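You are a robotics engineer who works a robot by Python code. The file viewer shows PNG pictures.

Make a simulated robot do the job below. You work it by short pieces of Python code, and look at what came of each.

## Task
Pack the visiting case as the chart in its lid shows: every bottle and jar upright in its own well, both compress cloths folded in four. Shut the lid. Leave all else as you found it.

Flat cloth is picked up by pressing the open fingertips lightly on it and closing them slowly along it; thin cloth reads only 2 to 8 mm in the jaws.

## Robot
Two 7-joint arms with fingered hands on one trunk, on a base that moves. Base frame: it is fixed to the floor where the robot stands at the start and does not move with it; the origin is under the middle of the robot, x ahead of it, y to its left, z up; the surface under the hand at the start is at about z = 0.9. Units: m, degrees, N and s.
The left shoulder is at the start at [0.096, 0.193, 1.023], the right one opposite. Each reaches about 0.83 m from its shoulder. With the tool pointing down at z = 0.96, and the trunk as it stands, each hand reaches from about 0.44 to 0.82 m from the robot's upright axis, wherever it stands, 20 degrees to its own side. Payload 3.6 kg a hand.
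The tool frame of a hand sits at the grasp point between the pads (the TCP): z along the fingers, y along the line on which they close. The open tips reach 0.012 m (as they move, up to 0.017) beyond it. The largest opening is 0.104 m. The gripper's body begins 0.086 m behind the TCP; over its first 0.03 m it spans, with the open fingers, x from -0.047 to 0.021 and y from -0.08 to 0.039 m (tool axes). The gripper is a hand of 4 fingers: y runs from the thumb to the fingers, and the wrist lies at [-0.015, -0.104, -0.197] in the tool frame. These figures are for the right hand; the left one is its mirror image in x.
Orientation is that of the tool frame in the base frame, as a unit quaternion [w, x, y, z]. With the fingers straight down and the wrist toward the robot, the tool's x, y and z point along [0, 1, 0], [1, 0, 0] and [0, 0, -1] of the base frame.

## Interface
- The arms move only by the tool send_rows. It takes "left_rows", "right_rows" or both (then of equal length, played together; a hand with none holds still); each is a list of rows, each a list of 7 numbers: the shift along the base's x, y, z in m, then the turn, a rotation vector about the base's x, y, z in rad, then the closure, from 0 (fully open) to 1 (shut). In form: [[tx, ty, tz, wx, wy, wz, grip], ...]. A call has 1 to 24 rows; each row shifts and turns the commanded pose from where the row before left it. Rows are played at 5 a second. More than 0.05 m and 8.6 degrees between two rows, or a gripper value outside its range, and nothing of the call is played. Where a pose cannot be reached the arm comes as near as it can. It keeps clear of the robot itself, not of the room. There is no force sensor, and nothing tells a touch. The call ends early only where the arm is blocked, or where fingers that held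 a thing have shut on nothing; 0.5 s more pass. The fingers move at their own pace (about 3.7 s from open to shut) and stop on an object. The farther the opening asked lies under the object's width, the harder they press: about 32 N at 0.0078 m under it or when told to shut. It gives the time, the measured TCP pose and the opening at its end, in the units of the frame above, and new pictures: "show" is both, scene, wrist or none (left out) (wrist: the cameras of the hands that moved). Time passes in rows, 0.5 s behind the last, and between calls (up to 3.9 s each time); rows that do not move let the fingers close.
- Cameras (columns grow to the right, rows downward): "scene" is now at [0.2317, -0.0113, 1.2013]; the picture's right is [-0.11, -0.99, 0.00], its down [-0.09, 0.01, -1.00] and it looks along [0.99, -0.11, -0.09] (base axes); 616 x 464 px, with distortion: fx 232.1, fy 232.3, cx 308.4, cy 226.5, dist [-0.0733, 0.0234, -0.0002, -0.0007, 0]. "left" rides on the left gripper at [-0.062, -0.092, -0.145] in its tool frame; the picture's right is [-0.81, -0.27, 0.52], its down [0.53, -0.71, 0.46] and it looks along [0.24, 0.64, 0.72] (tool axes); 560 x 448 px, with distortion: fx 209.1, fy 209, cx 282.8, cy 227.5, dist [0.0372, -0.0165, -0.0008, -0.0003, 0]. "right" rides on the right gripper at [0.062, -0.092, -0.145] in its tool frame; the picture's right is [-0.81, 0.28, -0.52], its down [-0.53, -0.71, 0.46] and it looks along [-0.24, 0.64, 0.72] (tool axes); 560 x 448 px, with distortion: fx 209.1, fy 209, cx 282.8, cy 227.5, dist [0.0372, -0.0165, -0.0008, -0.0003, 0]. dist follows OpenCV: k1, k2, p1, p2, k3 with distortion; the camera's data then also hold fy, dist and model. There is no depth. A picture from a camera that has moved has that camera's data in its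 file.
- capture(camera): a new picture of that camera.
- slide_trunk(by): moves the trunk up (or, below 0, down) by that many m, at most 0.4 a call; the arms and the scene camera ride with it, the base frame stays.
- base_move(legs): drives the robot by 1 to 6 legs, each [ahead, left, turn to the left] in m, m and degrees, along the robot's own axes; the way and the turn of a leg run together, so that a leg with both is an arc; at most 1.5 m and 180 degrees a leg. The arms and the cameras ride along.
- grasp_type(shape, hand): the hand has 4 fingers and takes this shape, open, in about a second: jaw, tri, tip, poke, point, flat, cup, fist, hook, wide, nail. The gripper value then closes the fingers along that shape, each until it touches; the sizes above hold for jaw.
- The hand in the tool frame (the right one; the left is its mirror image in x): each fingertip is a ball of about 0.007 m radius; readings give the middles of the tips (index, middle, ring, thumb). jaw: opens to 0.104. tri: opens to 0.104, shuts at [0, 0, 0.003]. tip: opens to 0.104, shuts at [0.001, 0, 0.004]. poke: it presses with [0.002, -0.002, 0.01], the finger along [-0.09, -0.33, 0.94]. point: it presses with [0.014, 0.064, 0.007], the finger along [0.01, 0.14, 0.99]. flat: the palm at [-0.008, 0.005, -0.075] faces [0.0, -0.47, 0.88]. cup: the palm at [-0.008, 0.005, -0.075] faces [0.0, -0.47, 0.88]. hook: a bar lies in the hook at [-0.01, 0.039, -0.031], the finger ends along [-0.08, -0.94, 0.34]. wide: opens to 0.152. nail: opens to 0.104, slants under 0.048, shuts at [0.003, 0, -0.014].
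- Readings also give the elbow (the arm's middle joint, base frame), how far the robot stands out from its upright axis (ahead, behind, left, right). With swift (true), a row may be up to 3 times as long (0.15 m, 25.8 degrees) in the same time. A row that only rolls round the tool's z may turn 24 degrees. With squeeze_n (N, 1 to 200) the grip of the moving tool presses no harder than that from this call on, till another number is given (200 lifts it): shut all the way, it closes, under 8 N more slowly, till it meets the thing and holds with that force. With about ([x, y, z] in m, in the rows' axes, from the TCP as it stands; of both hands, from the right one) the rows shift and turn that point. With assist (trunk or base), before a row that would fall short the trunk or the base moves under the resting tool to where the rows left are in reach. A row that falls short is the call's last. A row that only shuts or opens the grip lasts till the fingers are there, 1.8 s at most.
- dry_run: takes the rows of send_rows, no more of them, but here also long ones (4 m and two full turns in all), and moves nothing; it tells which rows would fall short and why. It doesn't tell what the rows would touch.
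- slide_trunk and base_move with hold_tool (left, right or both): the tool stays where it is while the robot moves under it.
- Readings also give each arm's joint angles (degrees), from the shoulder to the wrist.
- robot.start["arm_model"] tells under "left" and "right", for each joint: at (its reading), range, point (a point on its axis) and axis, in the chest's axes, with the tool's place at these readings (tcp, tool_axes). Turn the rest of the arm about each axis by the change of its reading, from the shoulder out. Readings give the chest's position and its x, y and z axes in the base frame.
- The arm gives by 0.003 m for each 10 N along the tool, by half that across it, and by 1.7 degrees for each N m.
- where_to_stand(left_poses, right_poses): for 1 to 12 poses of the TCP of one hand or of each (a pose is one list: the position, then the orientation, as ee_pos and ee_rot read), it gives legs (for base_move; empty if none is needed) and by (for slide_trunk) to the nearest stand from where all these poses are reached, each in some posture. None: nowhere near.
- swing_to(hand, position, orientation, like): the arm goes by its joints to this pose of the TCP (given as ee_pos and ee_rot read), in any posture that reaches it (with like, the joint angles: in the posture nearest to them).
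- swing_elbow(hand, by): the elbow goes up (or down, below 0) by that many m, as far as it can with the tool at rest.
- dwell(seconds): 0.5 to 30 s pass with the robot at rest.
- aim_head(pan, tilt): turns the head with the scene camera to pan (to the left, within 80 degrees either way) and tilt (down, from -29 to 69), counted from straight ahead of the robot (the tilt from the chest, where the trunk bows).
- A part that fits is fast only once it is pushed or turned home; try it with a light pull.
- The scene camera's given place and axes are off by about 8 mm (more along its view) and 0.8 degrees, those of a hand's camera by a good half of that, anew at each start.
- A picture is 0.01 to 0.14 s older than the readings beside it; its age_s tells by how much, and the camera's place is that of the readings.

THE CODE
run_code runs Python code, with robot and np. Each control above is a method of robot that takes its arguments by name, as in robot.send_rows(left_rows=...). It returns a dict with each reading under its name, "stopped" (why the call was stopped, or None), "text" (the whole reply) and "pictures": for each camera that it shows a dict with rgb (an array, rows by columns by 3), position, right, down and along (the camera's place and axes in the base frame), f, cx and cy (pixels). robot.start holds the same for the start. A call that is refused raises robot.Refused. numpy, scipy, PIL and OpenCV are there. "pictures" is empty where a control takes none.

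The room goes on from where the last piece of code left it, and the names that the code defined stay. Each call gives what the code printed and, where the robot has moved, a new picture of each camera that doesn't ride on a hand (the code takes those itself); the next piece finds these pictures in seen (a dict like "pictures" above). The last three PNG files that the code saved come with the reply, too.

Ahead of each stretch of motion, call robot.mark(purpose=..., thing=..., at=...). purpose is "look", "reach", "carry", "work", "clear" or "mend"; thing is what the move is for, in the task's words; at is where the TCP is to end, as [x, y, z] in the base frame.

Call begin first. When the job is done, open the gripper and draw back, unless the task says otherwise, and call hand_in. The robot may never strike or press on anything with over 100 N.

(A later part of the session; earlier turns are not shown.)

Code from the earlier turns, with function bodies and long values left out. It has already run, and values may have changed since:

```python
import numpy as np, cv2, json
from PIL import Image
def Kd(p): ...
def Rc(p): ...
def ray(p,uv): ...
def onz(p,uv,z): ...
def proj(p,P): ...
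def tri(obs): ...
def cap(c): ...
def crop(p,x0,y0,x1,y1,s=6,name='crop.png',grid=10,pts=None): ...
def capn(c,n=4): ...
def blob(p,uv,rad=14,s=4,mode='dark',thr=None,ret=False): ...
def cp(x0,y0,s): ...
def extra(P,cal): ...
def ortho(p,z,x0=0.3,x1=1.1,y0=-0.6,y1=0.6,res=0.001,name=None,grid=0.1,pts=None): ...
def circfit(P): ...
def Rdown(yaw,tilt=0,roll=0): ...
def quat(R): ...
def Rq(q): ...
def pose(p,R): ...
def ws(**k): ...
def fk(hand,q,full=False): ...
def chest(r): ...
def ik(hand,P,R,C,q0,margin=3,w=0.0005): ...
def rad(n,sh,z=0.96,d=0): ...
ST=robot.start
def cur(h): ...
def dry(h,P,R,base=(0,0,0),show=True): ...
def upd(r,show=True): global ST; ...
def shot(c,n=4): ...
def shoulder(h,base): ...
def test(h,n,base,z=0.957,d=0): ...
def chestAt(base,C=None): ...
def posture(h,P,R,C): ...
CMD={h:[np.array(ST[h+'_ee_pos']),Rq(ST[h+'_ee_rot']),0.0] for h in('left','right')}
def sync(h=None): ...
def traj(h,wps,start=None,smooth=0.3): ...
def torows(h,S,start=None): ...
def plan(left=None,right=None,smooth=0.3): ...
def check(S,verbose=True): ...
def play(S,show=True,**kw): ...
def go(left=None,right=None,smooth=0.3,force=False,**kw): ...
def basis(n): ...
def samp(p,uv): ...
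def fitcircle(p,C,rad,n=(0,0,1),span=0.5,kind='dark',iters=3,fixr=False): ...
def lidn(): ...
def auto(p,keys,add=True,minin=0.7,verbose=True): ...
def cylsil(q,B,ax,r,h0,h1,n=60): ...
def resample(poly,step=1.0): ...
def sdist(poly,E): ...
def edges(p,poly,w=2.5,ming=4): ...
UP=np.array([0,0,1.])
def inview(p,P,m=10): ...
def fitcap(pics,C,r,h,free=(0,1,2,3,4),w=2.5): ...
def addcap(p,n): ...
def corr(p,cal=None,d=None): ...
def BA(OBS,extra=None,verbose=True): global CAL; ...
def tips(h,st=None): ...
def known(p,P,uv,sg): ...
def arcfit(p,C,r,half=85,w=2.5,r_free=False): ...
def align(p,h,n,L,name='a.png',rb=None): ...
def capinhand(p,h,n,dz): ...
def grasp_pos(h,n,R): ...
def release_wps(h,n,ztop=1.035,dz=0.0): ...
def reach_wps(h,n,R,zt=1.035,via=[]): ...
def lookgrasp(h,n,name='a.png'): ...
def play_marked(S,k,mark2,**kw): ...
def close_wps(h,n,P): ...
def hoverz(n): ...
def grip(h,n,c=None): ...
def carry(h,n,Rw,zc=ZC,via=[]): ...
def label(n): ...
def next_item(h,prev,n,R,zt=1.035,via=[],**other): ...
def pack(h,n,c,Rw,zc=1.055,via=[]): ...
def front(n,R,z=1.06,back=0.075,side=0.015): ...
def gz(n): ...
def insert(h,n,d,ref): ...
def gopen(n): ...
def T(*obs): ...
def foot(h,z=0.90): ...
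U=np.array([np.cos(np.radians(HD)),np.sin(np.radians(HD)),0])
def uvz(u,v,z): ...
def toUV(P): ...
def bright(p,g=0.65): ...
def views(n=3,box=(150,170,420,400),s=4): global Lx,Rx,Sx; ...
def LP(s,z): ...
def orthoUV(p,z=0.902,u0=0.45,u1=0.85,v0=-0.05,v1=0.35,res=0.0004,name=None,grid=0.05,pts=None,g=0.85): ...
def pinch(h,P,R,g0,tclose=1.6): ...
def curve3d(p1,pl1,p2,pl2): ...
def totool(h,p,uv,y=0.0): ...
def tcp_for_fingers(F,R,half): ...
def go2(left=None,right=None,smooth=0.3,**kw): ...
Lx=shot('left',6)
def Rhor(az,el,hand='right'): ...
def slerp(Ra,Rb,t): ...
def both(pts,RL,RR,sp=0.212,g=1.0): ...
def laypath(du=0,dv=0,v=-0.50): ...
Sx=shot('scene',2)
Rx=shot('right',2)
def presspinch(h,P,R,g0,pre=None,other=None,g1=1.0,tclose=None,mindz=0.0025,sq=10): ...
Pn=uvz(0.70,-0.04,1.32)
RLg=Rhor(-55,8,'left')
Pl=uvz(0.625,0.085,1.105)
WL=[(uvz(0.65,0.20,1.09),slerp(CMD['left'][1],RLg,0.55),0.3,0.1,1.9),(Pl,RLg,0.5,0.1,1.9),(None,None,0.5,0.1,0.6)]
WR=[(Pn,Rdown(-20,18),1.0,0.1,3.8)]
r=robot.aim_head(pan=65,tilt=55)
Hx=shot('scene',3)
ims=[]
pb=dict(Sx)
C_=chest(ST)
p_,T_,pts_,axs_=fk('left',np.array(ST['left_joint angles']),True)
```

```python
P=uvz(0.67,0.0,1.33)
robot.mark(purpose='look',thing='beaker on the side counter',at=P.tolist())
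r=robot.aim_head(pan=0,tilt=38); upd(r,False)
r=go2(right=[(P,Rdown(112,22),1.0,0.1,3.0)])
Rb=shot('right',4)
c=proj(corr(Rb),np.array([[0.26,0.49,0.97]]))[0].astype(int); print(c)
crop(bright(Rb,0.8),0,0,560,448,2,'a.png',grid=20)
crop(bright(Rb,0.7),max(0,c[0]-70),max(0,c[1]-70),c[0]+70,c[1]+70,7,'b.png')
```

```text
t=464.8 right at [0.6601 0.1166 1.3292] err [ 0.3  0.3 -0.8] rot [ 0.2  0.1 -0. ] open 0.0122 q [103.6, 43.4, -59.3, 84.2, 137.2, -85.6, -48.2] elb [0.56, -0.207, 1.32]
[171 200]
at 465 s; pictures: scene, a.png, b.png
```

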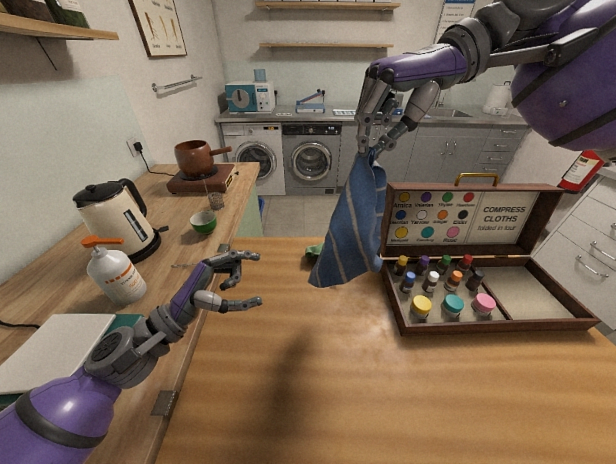

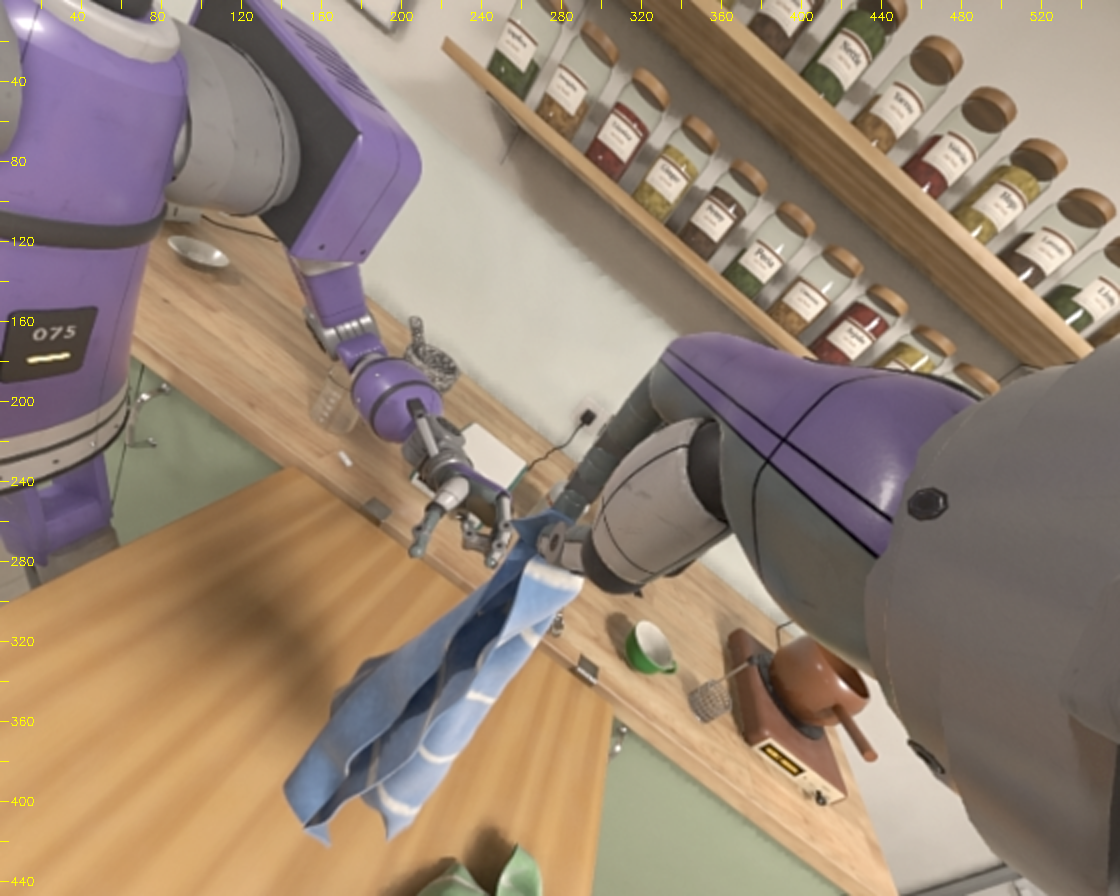

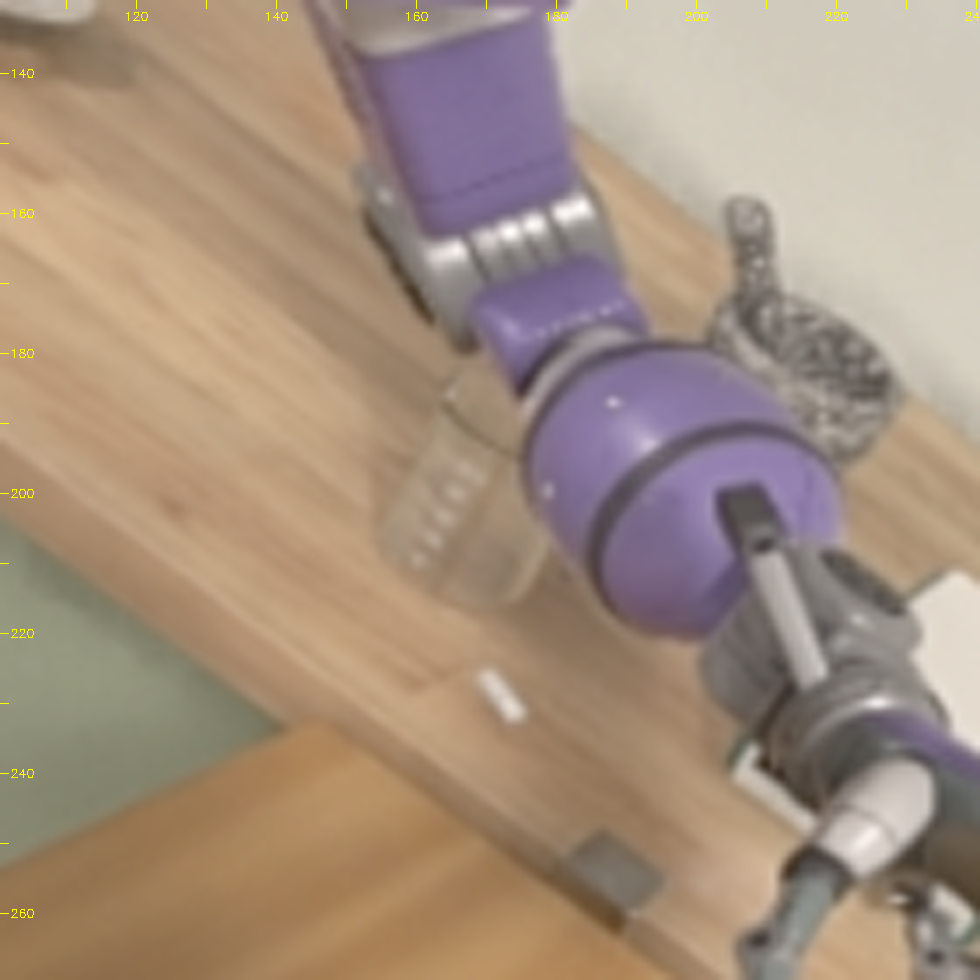

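```python
robot.mark(purpose='mend',thing='left elbow clear of the beaker',at=cur('left')[0].tolist())
r=robot.swing_elbow(hand='left',by=0.16); upd(r,True); sync(); CMD['right'][2]=1.0
Rb2=shot('right',5)
crop(bright(Rb2,0.7),110,130,250,270,7,'b.png')
print('beaker base now',onz(corr(Rb2),(166,208),0.913).round(3))
def repose(p,Pold,Rold,Pnew,Rnew):
    q=dict(p); M=Rnew@Rold.T; q['position']=Pnew+M@(np.array(p['position'])-Pold)
    for k in('right','down','along'): q[k]=M@np.array(p[k])
    return q
pe=repose(Rb2,*cur('right'),np.array([0.65368952,0.21529781,1.09739223]),Rhor(120,10))
for uv in[(262,421),(258,420)]: print('beaker base before',onz(corr(pe),uv,0.913).round(3))
print('stir bar before',onz(corr(pe),(275.5,415.5),0.916).round(3),'now',onz(corr(Rb2),(172,229),0.916).round(3))
```

```text
t 466.4 stopped: None
left [0.6019, 0.2833, 1.1113] [0.622, 0.58, 0.485, -0.201] open 0.064 q [2.9, 46.2, -16.0, 121.8, 159.7, -15.4, -58.7] elb [0.177, 0.539, 1.073]
right [0.6596, 0.1164, 1.3288] [-0.034, -0.191, 0.963, 0.188] open 0.0122 q [103.4, 43.3, -59.3, 84.2, 137.1, -85.8, -48.6] elb [0.56, -0.207, 1.32]
beaker base now [0.24  0.501 0.913]
beaker base before [0.258 0.515 0.913]
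beaker base before [0.237 0.538 0.913]
stir bar before [0.324 0.463 0.916] now [0.332 0.451 0.916]
at 467 s; pictures: scene, b.png
```

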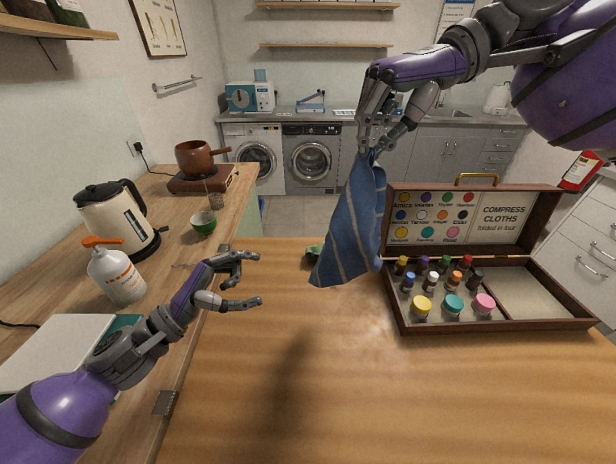

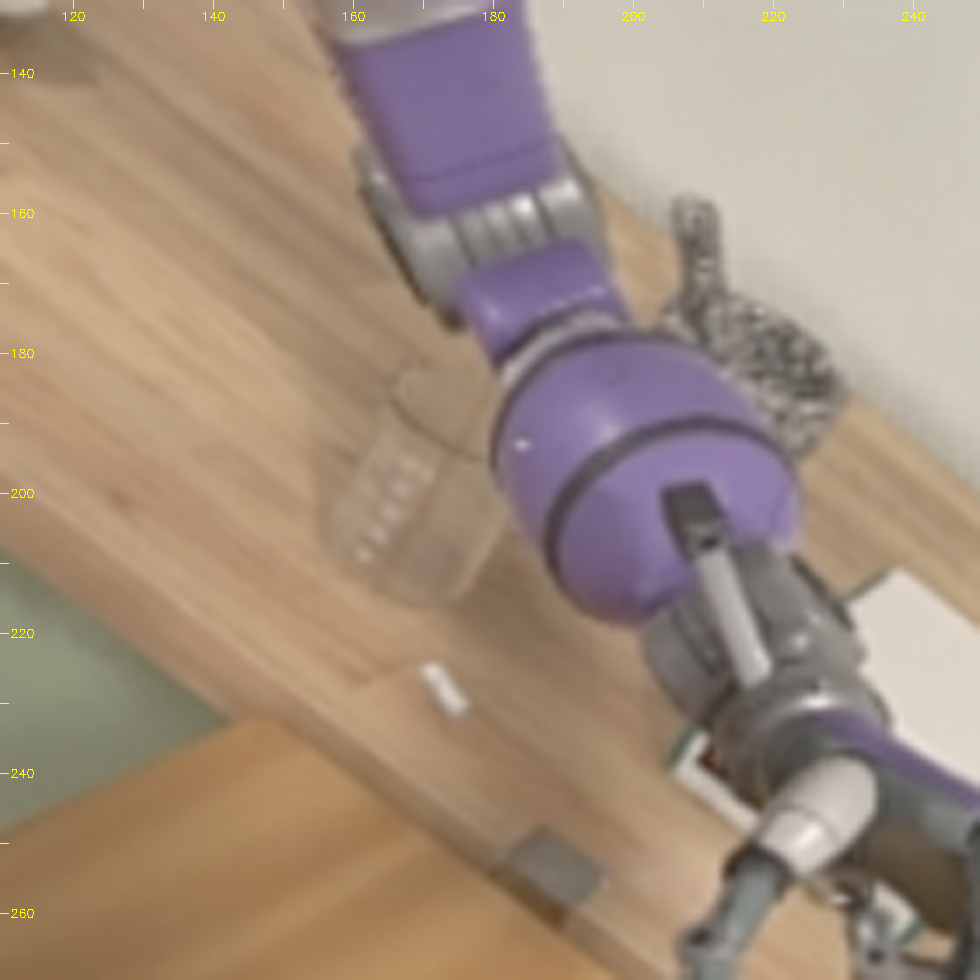

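```python
Pc,Rc0=cur('left'); print(toUV(Pc))
RLg=Rhor(-55,-22,'left')
C_=chest(ST); q=np.array(ST['left_joint angles'])
for P_,R_ in[(Pc+UP*0.06,Rc0),(Pc+UP*0.09,slerp(Rc0,RLg,0.6)),(uvz(0.63,0.10,1.20),RLg),(uvz(0.68,0.0,1.17),RLg)]:
    q,e,el=ik('left',P_,R_,C_,q); print(q.round(0),round(e,4),el.round(3))
robot.mark(purpose='mend',thing='left arm clear of the beaker',at=(Pc+UP*0.10).tolist())
r=go2(left=[(Pc+UP*0.04,slerp(Rc0,RLg,0.25),0.5,0.06),(Pc+UP*0.09,RLg,0.5,0.08)])
```

```text
[0.64195032 0.1744772  1.1113    ]
[  7.  54. -15. 130. 161.  -7. -51.] 0.0001 [0.191 0.569 1.104]
[ 44.  73. -53. 141. 161.  32. -22.] 0.0404 [0.245 0.623 1.21 ]
[  18.  -20.  -26.  141.  161.   81. -112.] 0.0682 [0.298 0.217 1.012]
[  14.  -20.  -35.  134.  154.   72. -104.] 0.0 [0.276 0.209 1.01 ]
DRY 10 rows: left hand would fall short: row 7, 8, 9, 10 (row 7: joint 4, 5 at its end (1 is at the shoulder); short by 0.011 m and 7.0 degrees; the last pose is in reach with the trunk moved by -0.25 m; with assist the robot looks for a place from which the rows are in reach)
left fingertips at the last pose, as now bent (base frame): [[0.631, 0.308, 1.2], [0.566, 0.314, 1.211], [0.554, 0.321, 1.199], [0.576, 0.254, 1.2]]
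Traceback (most recent call last):
  File "code137", line 7, in <module>
    r=go2(left=[(Pc+UP*0.04,slerp(Rc0,RLg,0.25),0.5,0.06),(Pc+UP*0.09,RLg,0.5,0.08)])
  File "code75", line 5, in go2
    if not check(S): raise RuntimeError('dry run falls short')
                     ^^^^^^^^^^^^^^^^^^^^^^^^^^^^^^^^^^^^^^^^^
RuntimeError: dry run falls short
at 467 s; pictures: scene
```

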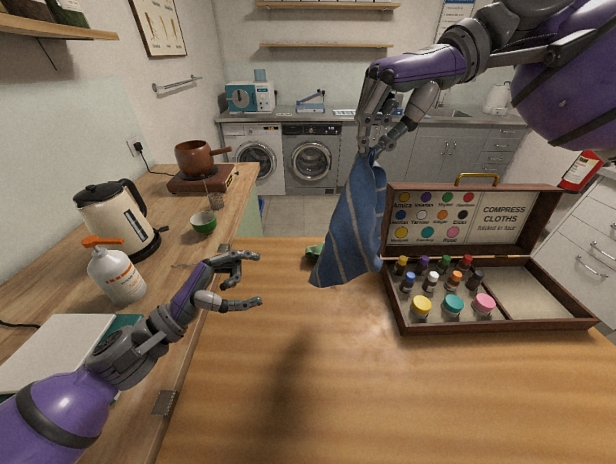

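```python
def armpts(h,q):
    C_=chest(ST); p_,T_,pts_,axs_=fk(h,np.array(q),True); return C_[0]+pts_@C_[1].T
def simarm(h,W,verbose=True):
    S=plan(**{h:W})[h]; q=np.array(ST[h+'_joint angles']); C_=chest(ST)
    for i,s in enumerate(S):
        q,e,el=ik(h,s[0],s[1],C_,q); a=armpts(h,q)
        if verbose and (i%2==0 or i==len(S)-1): print(i,q.round(0),round(e,3),'elb',a[3].round(3),'fore',a[4].round(3),'wrist',a[5].round(3))
RLg=Rhor(-80,-20,'left')
W=[(uvz(0.66,0.175,1.16),slerp(Rc0,RLg,0.3),0.5,0.06),(uvz(0.72,0.14,1.19),RLg,0.5,0.08)]
simarm('left',W); print(check(plan(W,None)))
```

```text
0 [  3.  47. -16. 123. 160. -14. -58.] 0.0 elb [0.179 0.543 1.077] fore [0.273 0.523 1.062] wrist [0.451 0.443 1.078]
2 [  8.  53. -19. 126. 161.  -6. -51.] 0.0 elb [0.193 0.567 1.102] fore [0.285 0.539 1.091] wrist [0.454 0.443 1.109]
4 [ 16.  61. -25. 130. 161.   2. -41.] 0.0 elb [0.212 0.593 1.137] fore [0.301 0.557 1.128] wrist [0.459 0.441 1.143]
6 [ 48.  70. -56. 131. 161.  14. -24.] 0.0 elb [0.26  0.619 1.203] fore [0.343 0.571 1.188] wrist [0.477 0.43  1.181]
8 [ 108.   67. -114.  130.  161.   22.   -1.] 0.0 elb [0.317 0.621 1.302] fore [0.392 0.567 1.272] wrist [0.503 0.415 1.22 ]
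10 [ 129.   58. -135.  128.  161.   24.   14.] 0.0 elb [0.346 0.602 1.365] fore [0.418 0.551 1.326] wrist [0.521 0.406 1.243]
True
at 467 s; pictures: scene
```

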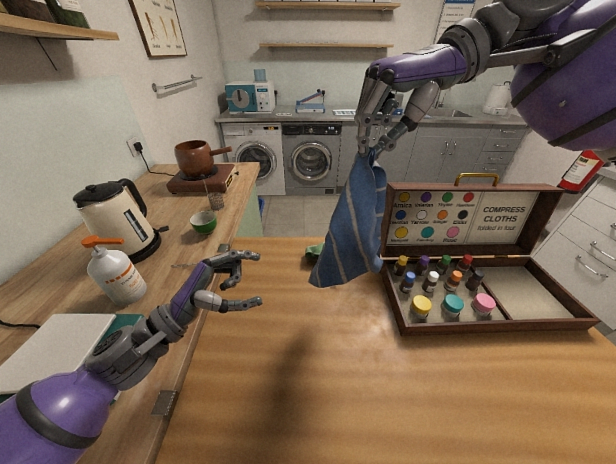

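```python
for az,el in[(-80,-45),(-85,-55)]:
    RLg=Rhor(az,el,'left')
    W=[(uvz(0.665,0.17,1.135),slerp(Rc0,RLg,0.25),0.5,0.06),(uvz(0.73,0.14,1.12),RLg,0.5,0.08)]
    simarm('left',W); print(check(plan(W,None)))
# shelf position
a=T((Rb,(222,21)),(Rb2,(222,21))) if False else None
for z in(1.38,1.42): print(z,[onz(corr(Sx),uv,z).round(3) for uv in[(115,33),(0,22)]])
```

```text
0 [  4.  48. -17. 123. 160. -13. -57.] 0.0 elb [0.181 0.546 1.08 ] fore [0.274 0.525 1.065] wrist [0.452 0.443 1.08 ]
2 [ 15.  59. -27. 128. 161.   2. -49.] 0.0 elb [0.211 0.587 1.128] fore [0.3   0.552 1.115] wrist [0.459 0.438 1.125]
4 [ 71.  71. -84. 131. 161.  21. -29.] 0.0 elb [0.283 0.624 1.235] fore [0.36  0.571 1.208] wrist [0.48  0.42  1.174]
6 [ 130.   51. -144.  127.  161.   30.    1.] 0.014 elb [0.373 0.584 1.377] fore [0.436 0.536 1.322] wrist [0.518 0.398 1.209]
8 [ 129.   45. -144.  119.  161.   22.    7.] 0.052 elb [0.397 0.567 1.383] fore [0.464 0.525 1.328] wrist [0.556 0.401 1.207]
True
0 [  4.  48. -17. 123. 160. -13. -57.] 0.0 elb [0.181 0.547 1.08 ] fore [0.274 0.525 1.066] wrist [0.452 0.443 1.081]
2 [ 16.  61. -28. 128. 161.   2. -49.] 0.0 elb [0.213 0.591 1.134] fore [0.302 0.555 1.12 ] wrist [0.46  0.44  1.128]
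4 [ 75.  72. -86. 131. 161.  18. -31.] 0.0 elb [0.28  0.626 1.243] fore [0.357 0.574 1.215] wrist [0.479 0.425 1.179]
6 [ 131.   53. -144.  128.  161.   27.   -6.] 0.013 elb [0.363 0.591 1.376] fore [0.428 0.542 1.324] wrist [0.514 0.404 1.215]
8 [ 130.   44. -144.  115.  161.   15.    1.] 0.068 elb [0.4   0.562 1.391] fore [0.472 0.524 1.337] wrist [0.574 0.407 1.218]
9 [ 130.   42. -144.  112.  161.   11.    3.] 0.077 elb [0.408 0.554 1.395] fore [0.481 0.519 1.342] wrist [0.589 0.408 1.222]
True
1.38 [array([-0.533, -0.676,  1.38 ]), array([-0.327, -0.816,  1.38 ])]
1.42 [array([ 0.135, -0.058,  1.42 ]), array([ 0.186, -0.093,  1.42 ])]
at 467 s; pictures: scene
```

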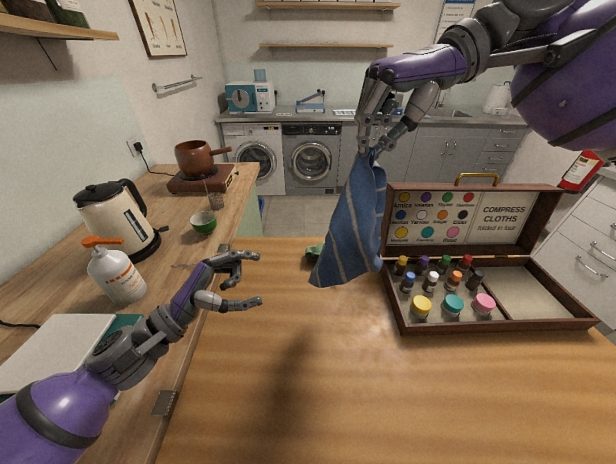

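```python
C_=chest(ST); q0=np.array(ST['left_joint angles'])
RLg=Rhor(-80,-42,'left'); Pl=uvz(0.71,0.135,1.16)
for seed in([78,58,-77,110,60,-40,30],[70,55,-70,115,80,-40,0],[60,55,-60,115,100,-40,-20]):
    q1,e,el=ik('left',Pl,RLg,C_,np.array(seed,float)); print('target',q1.round(0),e,el.round(3))
    for t in np.linspace(0,1,7):
        q=q0+(q1-q0)*t; a=armpts('left',q); p_=fk('left',q,True)[0]
        print('  ',round(t,2),'elb',a[3].round(3),'fore',a[4].round(3),'wr',a[5].round(3),'tcp',toUV(C_[0]+C_[1]@p_).round(3))
```

```text
target [ 73.  56. -60. 130.  46. -57. 103.] 1.7542019156047546e-05 [0.355 0.594 1.215]
   0.0 elb [0.177 0.539 1.073] fore [0.271 0.52  1.058] wr [0.451 0.443 1.072] tcp [0.642 0.174 1.111]
   0.17 elb [0.22 0.55 1.08] fore [0.312 0.521 1.075] wr [0.48  0.426 1.107] tcp [0.614 0.126 1.144]
   0.33 elb [0.259 0.56  1.096] fore [0.348 0.523 1.099] wr [0.501 0.41  1.144] tcp [0.589 0.094 1.149]
   0.5 elb [0.293 0.57  1.118] fore [0.378 0.525 1.128] wr [0.515 0.396 1.18 ] tcp [0.584 0.081 1.138]
   0.67 elb [0.321 0.579 1.147] fore [0.401 0.527 1.161] wr [0.523 0.384 1.216] tcp [0.604 0.085 1.124]
   0.83 elb [0.342 0.587 1.179] fore [0.417 0.529 1.196] wr [0.526 0.375 1.249] tcp [0.65  0.104 1.126]
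   1.0 elb [0.355 0.594 1.215] fore [0.427 0.531 1.233] wr [0.524 0.368 1.281] tcp [0.71  0.135 1.16 ]
target [ 66.  53. -52. 130.  46. -61.  98.] 1.2242105714837326e-05 [0.355 0.585 1.191]
   0.0 elb [0.177 0.539 1.073] fore [0.271 0.52  1.058] wr [0.451 0.443 1.072] tcp [0.642 0.174 1.111]
   0.17 elb [0.216 0.548 1.078] fore [0.309 0.521 1.073] wr [0.478 0.428 1.106] tcp [0.614 0.129 1.144]
   0.33 elb [0.252 0.557 1.09 ] fore [0.342 0.522 1.094] wr [0.499 0.414 1.142] tcp [0.589 0.099 1.15 ]
   0.5 elb [0.285 0.565 1.108] fore [0.372 0.523 1.12 ] wr [0.513 0.401 1.178] tcp [0.584 0.086 1.138]
   0.67 elb [0.314 0.572 1.132] fore [0.396 0.524 1.15 ] wr [0.522 0.388 1.214] tcp [0.604 0.088 1.125]
   0.83 elb [0.338 0.579 1.16 ] fore [0.414 0.524 1.182] wr [0.525 0.377 1.248] tcp [0.65  0.105 1.127]
   1.0 elb [0.355 0.585 1.191] fore [0.427 0.525 1.216] wr [0.524 0.368 1.281] tcp [0.71  0.135 1.16 ]
target [ 63.  51. -48. 130.  46. -63.  96.] 9.280597430309806e-05 [0.356 0.581 1.18 ]
   0.0 elb [0.177 0.539 1.073] fore [0.271 0.52  1.058] wr [0.451 0.443 1.072] tcp [0.642 0.174 1.111]
   0.17 elb [0.214 0.547 1.077] fore [0.307 0.52  1.072] wr [0.477 0.429 1.106] tcp [0.614 0.131 1.144]
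   0.33 elb [0.25  0.555 1.087] fore [0.34  0.521 1.092] wr [0.498 0.415 1.141] tcp [0.589 0.101 1.15 ]
   0.5 elb [0.282 0.562 1.104] fore [0.369 0.521 1.117] wr [0.512 0.402 1.177] tcp [0.584 0.087 1.138]
   0.67 elb [0.311 0.569 1.125] fore [0.393 0.522 1.145] wr [0.521 0.39  1.213] tcp [0.604 0.089 1.125]
   0.83 elb [0.336 0.575 1.151] fore [0.413 0.522 1.176] wr [0.525 0.378 1.248] tcp [0.65  0.106 1.127]
   1.0 elb [0.356 0.581 1.18 ] fore [0.427 0.522 1.209] wr [0.524 0.368 1.281] tcp [0.71  0.135 1.16 ]
at 467 s; pictures: none, as the robot has not moved
```

```python
Pn=uvz(0.72,-0.05,1.36)
robot.mark(purpose='mend',thing='left arm clear of the beaker',at=uvz(0.655,0.175,1.16).tolist())
r=go2(left=[(uvz(0.655,0.175,1.16),Rc0,0.5,0.04)],right=[(Pn,Rdown(-25,18),1.0,0.1,3.8)])
if not r['stopped'] and ST['left_elbow'][2]>1.085:
    q1,e,el=ik('left',Pl,RLg,chest(ST),np.array([78,58,-77,110,60,-40,30.]))
    robot.mark(purpose='reach',thing='blue compress cloth',at=Pl.tolist())
    r=robot.swing_to(hand='left',position=Pl.tolist(),orientation=list(quat(RLg)),like=q1.tolist()); upd(r,True); sync(); CMD['right'][2]=1.0; CMD['left'][2]=0.5
views(1,(280,130,430,310),5)
crop(bright(Lx,0.6),200,130,450,380,4,'b.png')
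crop(bright(Rx,0.6),90,220,330,448,4,'c.png')
```

```text
t=471.2 left at [0.6147 0.2857 1.1601] err [ 0.  -0.4  0.1] rot [ 0.1 -0.1  0. ] open 0.0512 q [8.6, 50.0, -16.1, 125.6, 148.9, -9.7, -41.1] elb [0.198, 0.557, 1.091]
t=471.2 right at [0.7178 0.0751 1.3603] err [ 0.1 -0.7  0.3] rot [ 0.2  0.2 -0.3] open 0.0121 q [142.3, 31.2, -97.8, 107.6, 74.1, -108.2, 99.4] elb [0.5191, -0.154, 1.482]
t 474.4 stopped: None
left [0.6756, 0.2566, 1.1604] [0.334, 0.523, 0.749, -0.233] open 0.0512 q [69.9, 54.7, -57.2, 129.9, 46.2, -58.3, 101.2] elb [0.355, 0.591, 1.207]
right [0.7182, 0.0754, 1.3599] [0.129, 0.834, 0.53, 0.083] open 0.0121 q [142.7, 31.2, -97.5, 107.6, 74.2, -108.4, 99.2] elb [0.52, -0.154, 1.481]
at 475 s; pictures: scene, a.png, b.png, c.png
```

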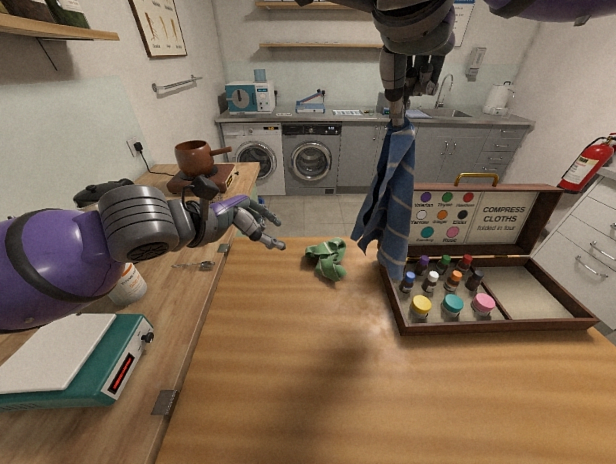

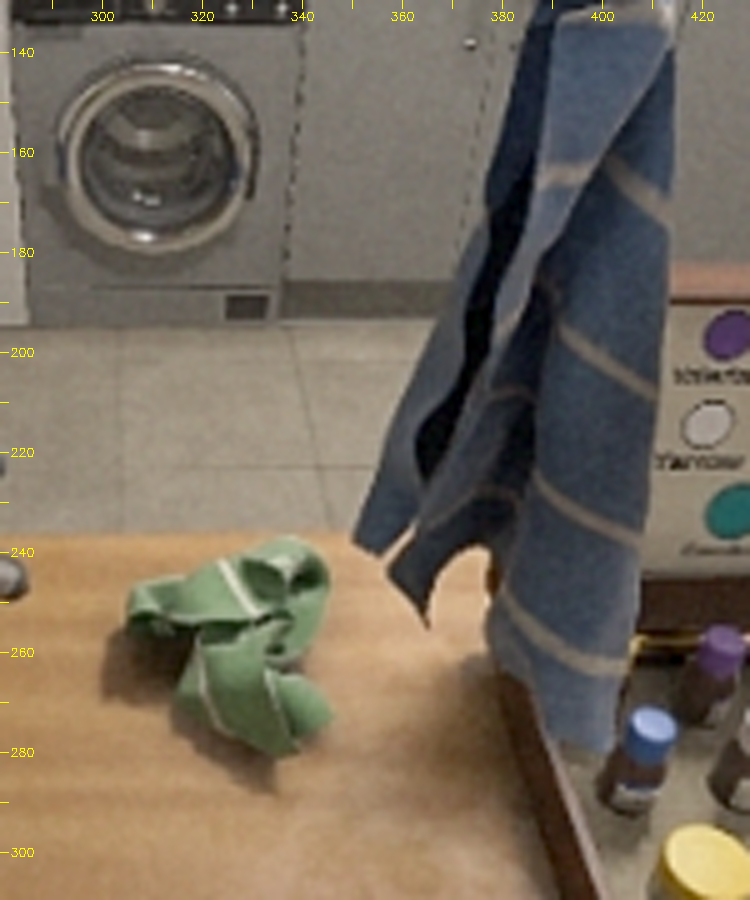

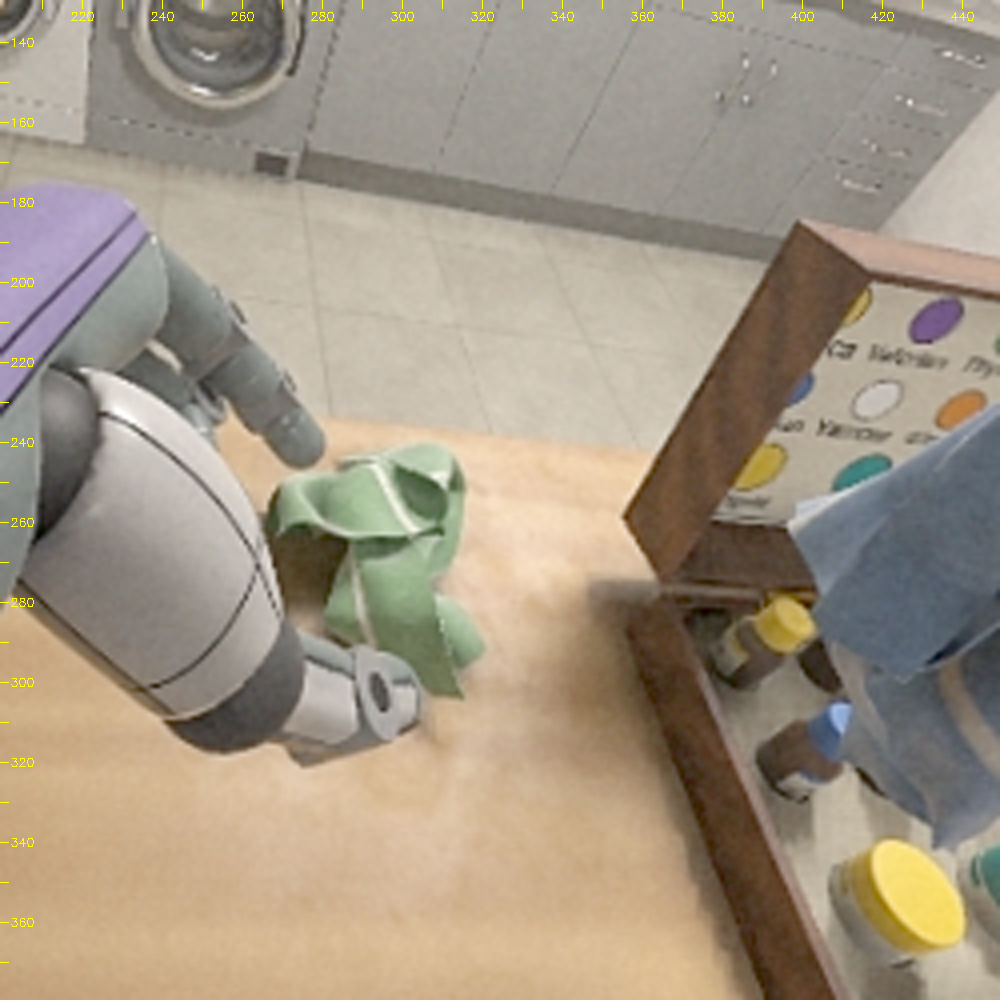

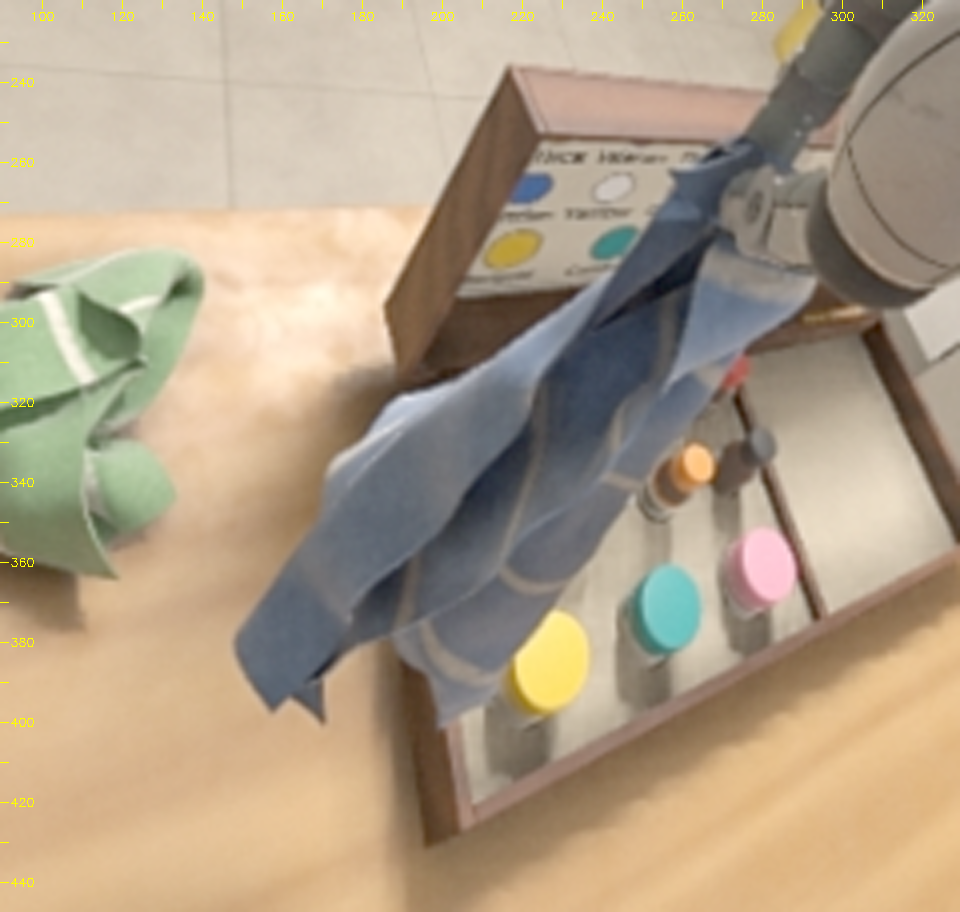

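```python
fr=[shot('scene',1) for i in range(8)]
ims=[cv2.resize(np.ascontiguousarray(bright(p,0.7)['rgb'][190:290,335:415]),None,fx=3,fy=3,interpolation=cv2.INTER_CUBIC) for p in fr]
Image.fromarray(np.vstack([np.hstack(ims[:4]),np.hstack(ims[4:])])).save('b.png')
Sx=shot('scene',8);Rx=shot('right',8);Lx=shot('left',8)
crop(bright(Sx,0.7),335,190,415,290,9,'a.png')
crop(bright(Lx,0.7),370,200,520,360,6,'c.png')
```

```text
at 475 s; pictures: b.png, a.png, c.png
```

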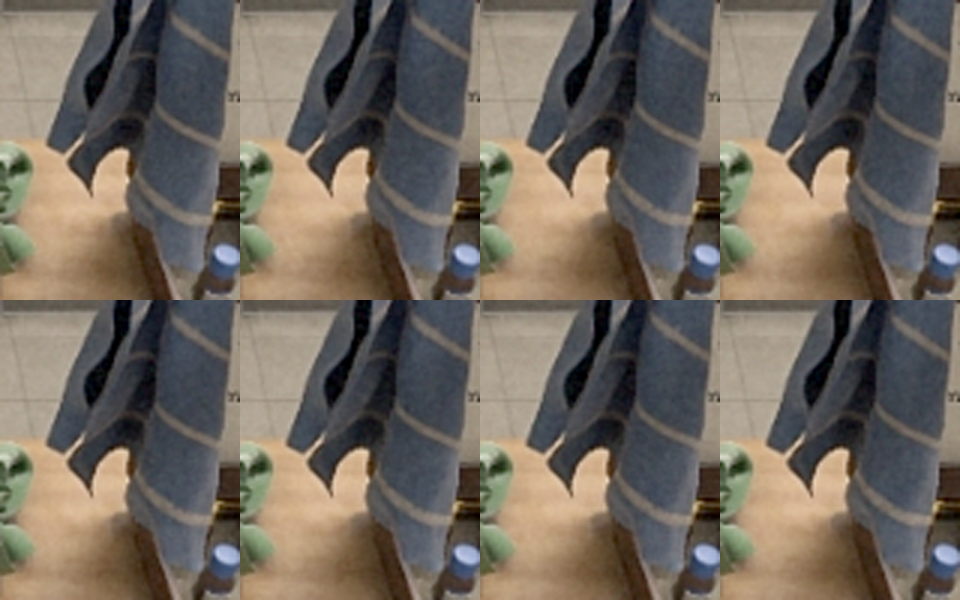

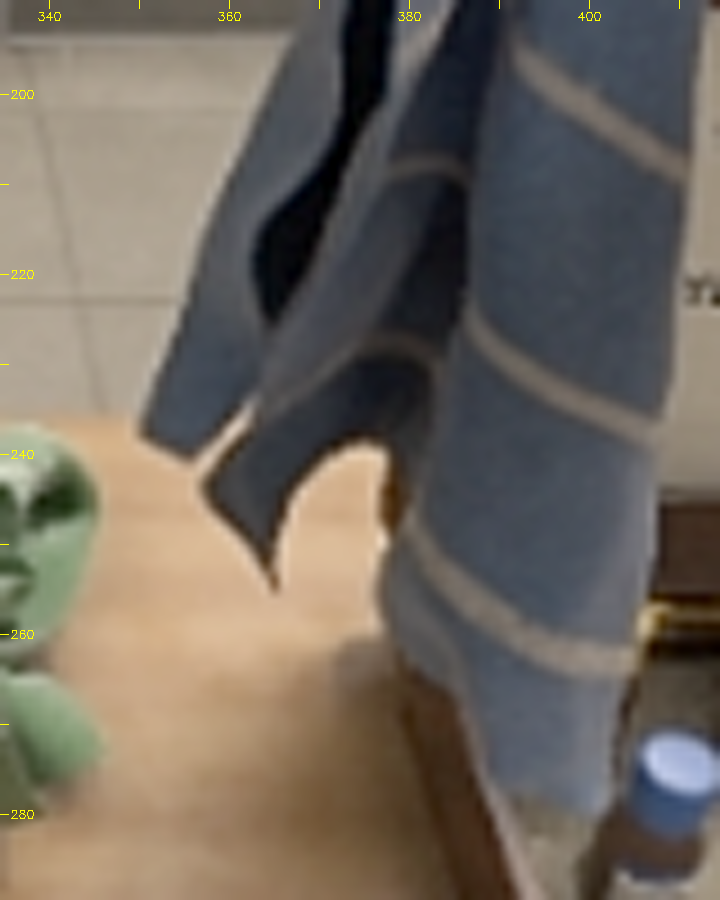

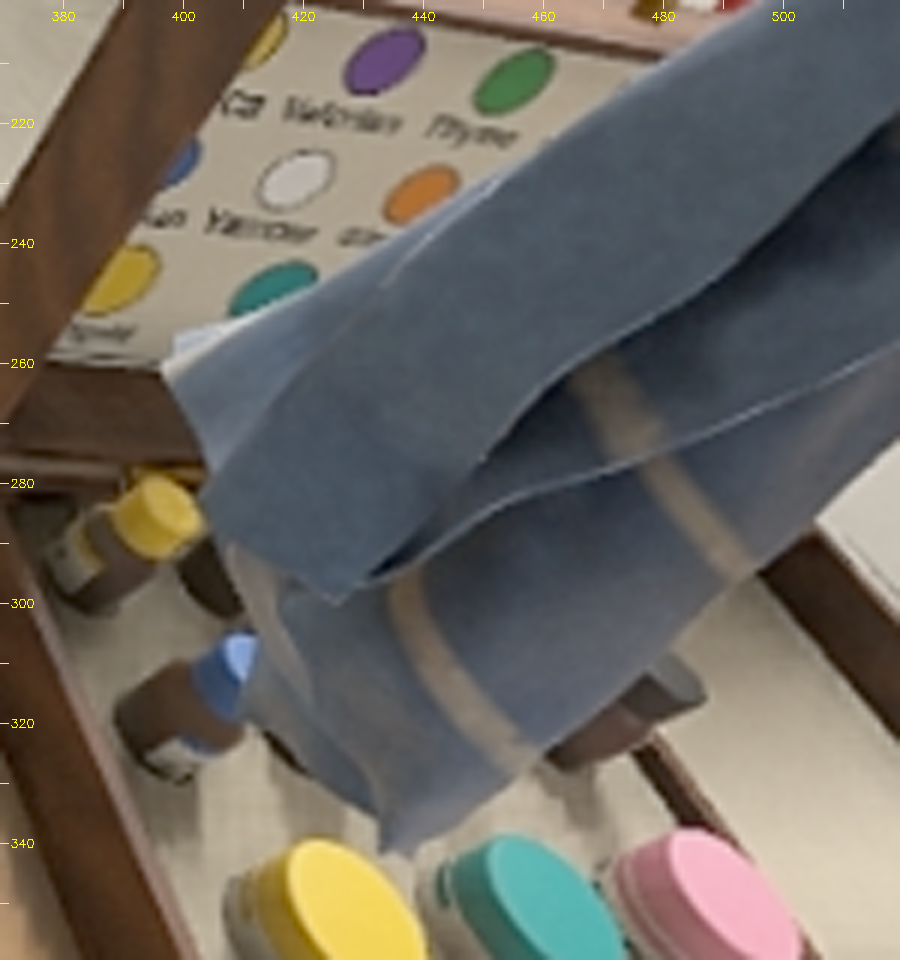

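```python
Q={}
for nm,obs in [('Atip',[(Sx,(356,241)),(Rx,(157,397.5)),(Lx,(425,300.5))]),('A1',[(Sx,(350,237.5)),(Rx,(148,381)),(Lx,(403,281))]),('edge1',[(Sx,(364,228)),(Rx,(176,378)),(Lx,(447,280))]),('edge2',[(Sx,(362.7,218)),(Rx,(183,365)),(Lx,(462,262))]),('Bcorner',[(Sx,(357,244)),(Rx,(189,380)),(Lx,(413,299))]),('Btip',[(Sx,(365,255)),(Rx,(199,401)),(Lx,(434,342))]),('B s5',[(Sx,(364,235)),(Rx,(196,375)),(Lx,(438,293))])]:
    Q[nm]=T(*obs); print(nm,toUV(Q[nm]).round(3))
crop(bright(Rx,0.6),135,320,235,415,9,'c.png')
```

```text
[0.6736 0.1122 1.1587] [[-0.4, -0.0], [1.0, 0.1], [-0.5, -0.2]]
Atip [ 0.683 -0.006  1.159]
[0.6932 0.1221 1.1514] [[-0.2, -1.1], [0.5, -1.4], [-0.1, 3.1]]
A1 [ 0.704 -0.     1.151]
[0.6845 0.1012 1.1812] [[-0.4, -0.1], [0.8, -0.5], [0.1, 0.5]]
edge1 [ 0.692 -0.019  1.181]
[0.6894 0.1035 1.2017] [[1.2, -1.3], [-1.5, 1.3], [-1.7, 1.2]]
edge2 [ 0.697 -0.018  1.202]
[0.689  0.0938 1.139 ] [[7.1, 0.4], [-17.2, 2.9], [7.4, -0.5]]
Bcorner [ 0.695 -0.027  1.139]
[0.6603 0.0793 1.1334] [[7.2, 3.3], [-17.8, 10.2], [7.1, -11.9]]
Btip [ 0.664 -0.037  1.133]
[0.6871 0.0878 1.1627] [[5.5, 0.8], [-12.2, 2.9], [4.9, -2.5]]
B s5 [ 0.692 -0.033  1.163]
at 475 s; pictures: c.png
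```

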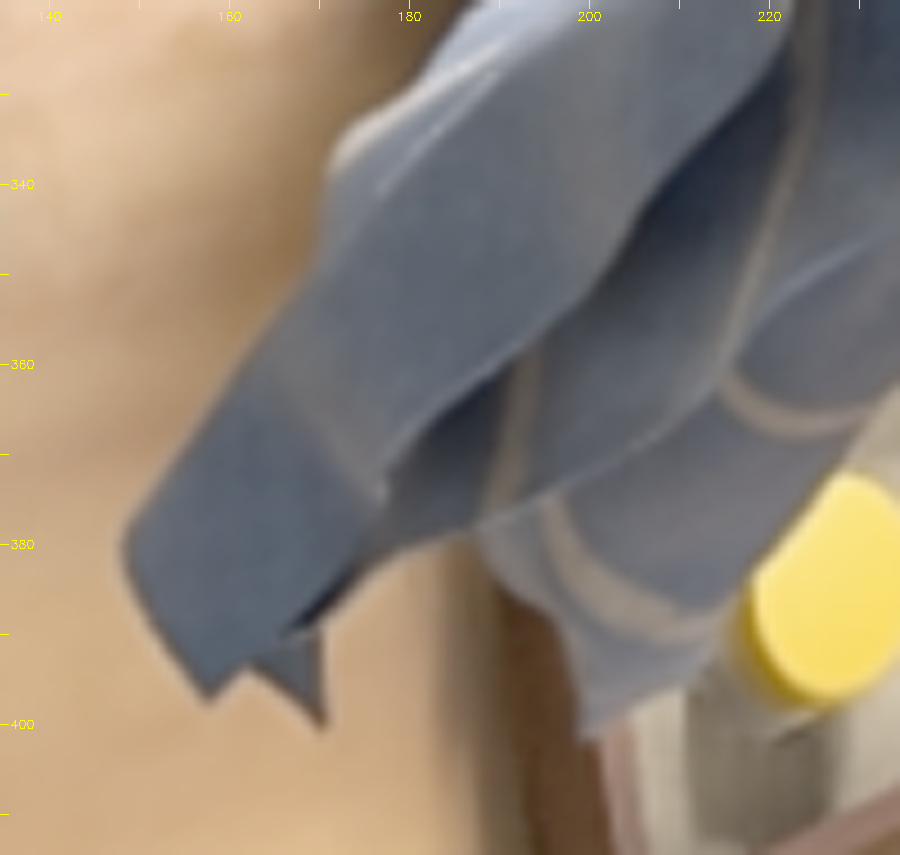

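```python
for nm,obs in [('Bcorner',[(Sx,(357,244)),(Rx,(162,393))]),('Btip',[(Sx,(365,255)),(Rx,(170.5,400.5))]),('Btip2',[(Sx,(365,255)),(Lx,(411,317))]),('Bc2',[(Sx,(357,244)),(Lx,(406,290))]),('C',[(Sx,(401,279)),(Rx,(199,401.5))]),('C2',[(Lx,(434,342)),(Rx,(199,401.5))]),('s5edge',[(Lx,(438,293)),(Rx,(196,375))]),('s5edgeS',[(Sx,(380,248)),(Rx,(196,375))]),('s4edge',[(Lx,(478,274)),(Rx,(215,361))]),('s4edgeS',[(Sx,(386,224)),(Rx,(215,361))])]:
    Q[nm]=T(*obs); print(nm,toUV(Q[nm]).round(3))
```

```text
[0.6788 0.1071 1.1476] [[0.7, -0.1], [-1.3, 0.5]]
Bcorner [ 0.687 -0.012  1.148]
[0.6736 0.0905 1.1268] [[0.1, -0.0], [-0.2, 0.1]]
Btip [ 0.679 -0.028  1.127]
[0.6809 0.09   1.1162] [[-0.6, 1.3], [1.2, -2.0]]
Btip2 [ 0.686 -0.03   1.116]
[0.697  0.1057 1.1342] [[0.4, -1.2], [-1.0, 1.8]]
Bc2 [ 0.705 -0.017  1.134]
[0.6752 0.0206 1.0659] [[-5.6, 0.8], [7.7, -2.3]]
C [ 0.669 -0.097  1.066]
[0.6718 0.038  1.0813] [[-0.5, -0.6], [0.2, 0.5]]
C2 [ 0.668 -0.079  1.081]
[0.6954 0.0684 1.1431] [[2.9, 2.8], [-1.5, -2.5]]
s5edge [ 0.697 -0.053  1.143]
[0.6954 0.0615 1.1288] [[0.2, -0.0], [-0.3, 0.1]]
s5edgeS [ 0.695 -0.06   1.129]
[0.6964 0.0608 1.1857] [[2.2, 1.9], [-1.0, -1.7]]
s4edge [ 0.696 -0.061  1.186]
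[0.6936 0.0619 1.1884] [[0.6, -0.2], [-0.9, 0.3]]
s4edgeS [ 0.694 -0.059  1.188]
at 475 s; pictures: none, as the robot has not moved
```

```python
for nm,obs in [('s5',[(Sx,(364,235)),(Lx,(438,293))]),('s4',[(Sx,(377,209)),(Lx,(478,274))]),('s5b',[(Sx,(385,230)),(Lx,(456,325))]),('tip',[(Sx,(365,255)),(Lx,(434,342))]),('c',[(Sx,(357,244)),(Lx,(415,299))]),('s5R',[(Sx,(364,235)),(Rx,(176,376))])]:
    print(nm,toUV(T(*obs)).round(3))
crop(bright(Sx,0.55),335,95,435,295,5,'a.png')
crop(bright(Lx,0.55),380,130,560,360,5,'b.png')
crop(bright(Rx,0.55),135,240,305,415,6,'c.png')
```

```text
[0.6815 0.0987 1.1661] [[-0.2, 0.7], [0.7, -1.2]]
s5 [ 0.688 -0.021  1.166]
[0.6888 0.0853 1.208 ] [[-1.7, 5.9], [6.7, -10.1]]
s4 [ 0.693 -0.036  1.208]
[0.6689 0.073  1.1686] [[-5.9, 10.8], [15.2, -17.0]]
s5b [ 0.671 -0.044  1.169]
[0.6487 0.0968 1.1422] [[-1.8, 3.3], [3.9, -5.8]]
tip [ 0.656 -0.017  1.142]
[0.6825 0.1077 1.1444] [[0.1, -0.2], [-0.2, 0.3]]
c [ 0.691 -0.012  1.144]
[0.6905 0.0967 1.1608] [[0.3, -0.1], [-0.6, 0.2]]
s5R [ 0.697 -0.025  1.161]
at 475 s; pictures: a.png, b.png, c.png
```

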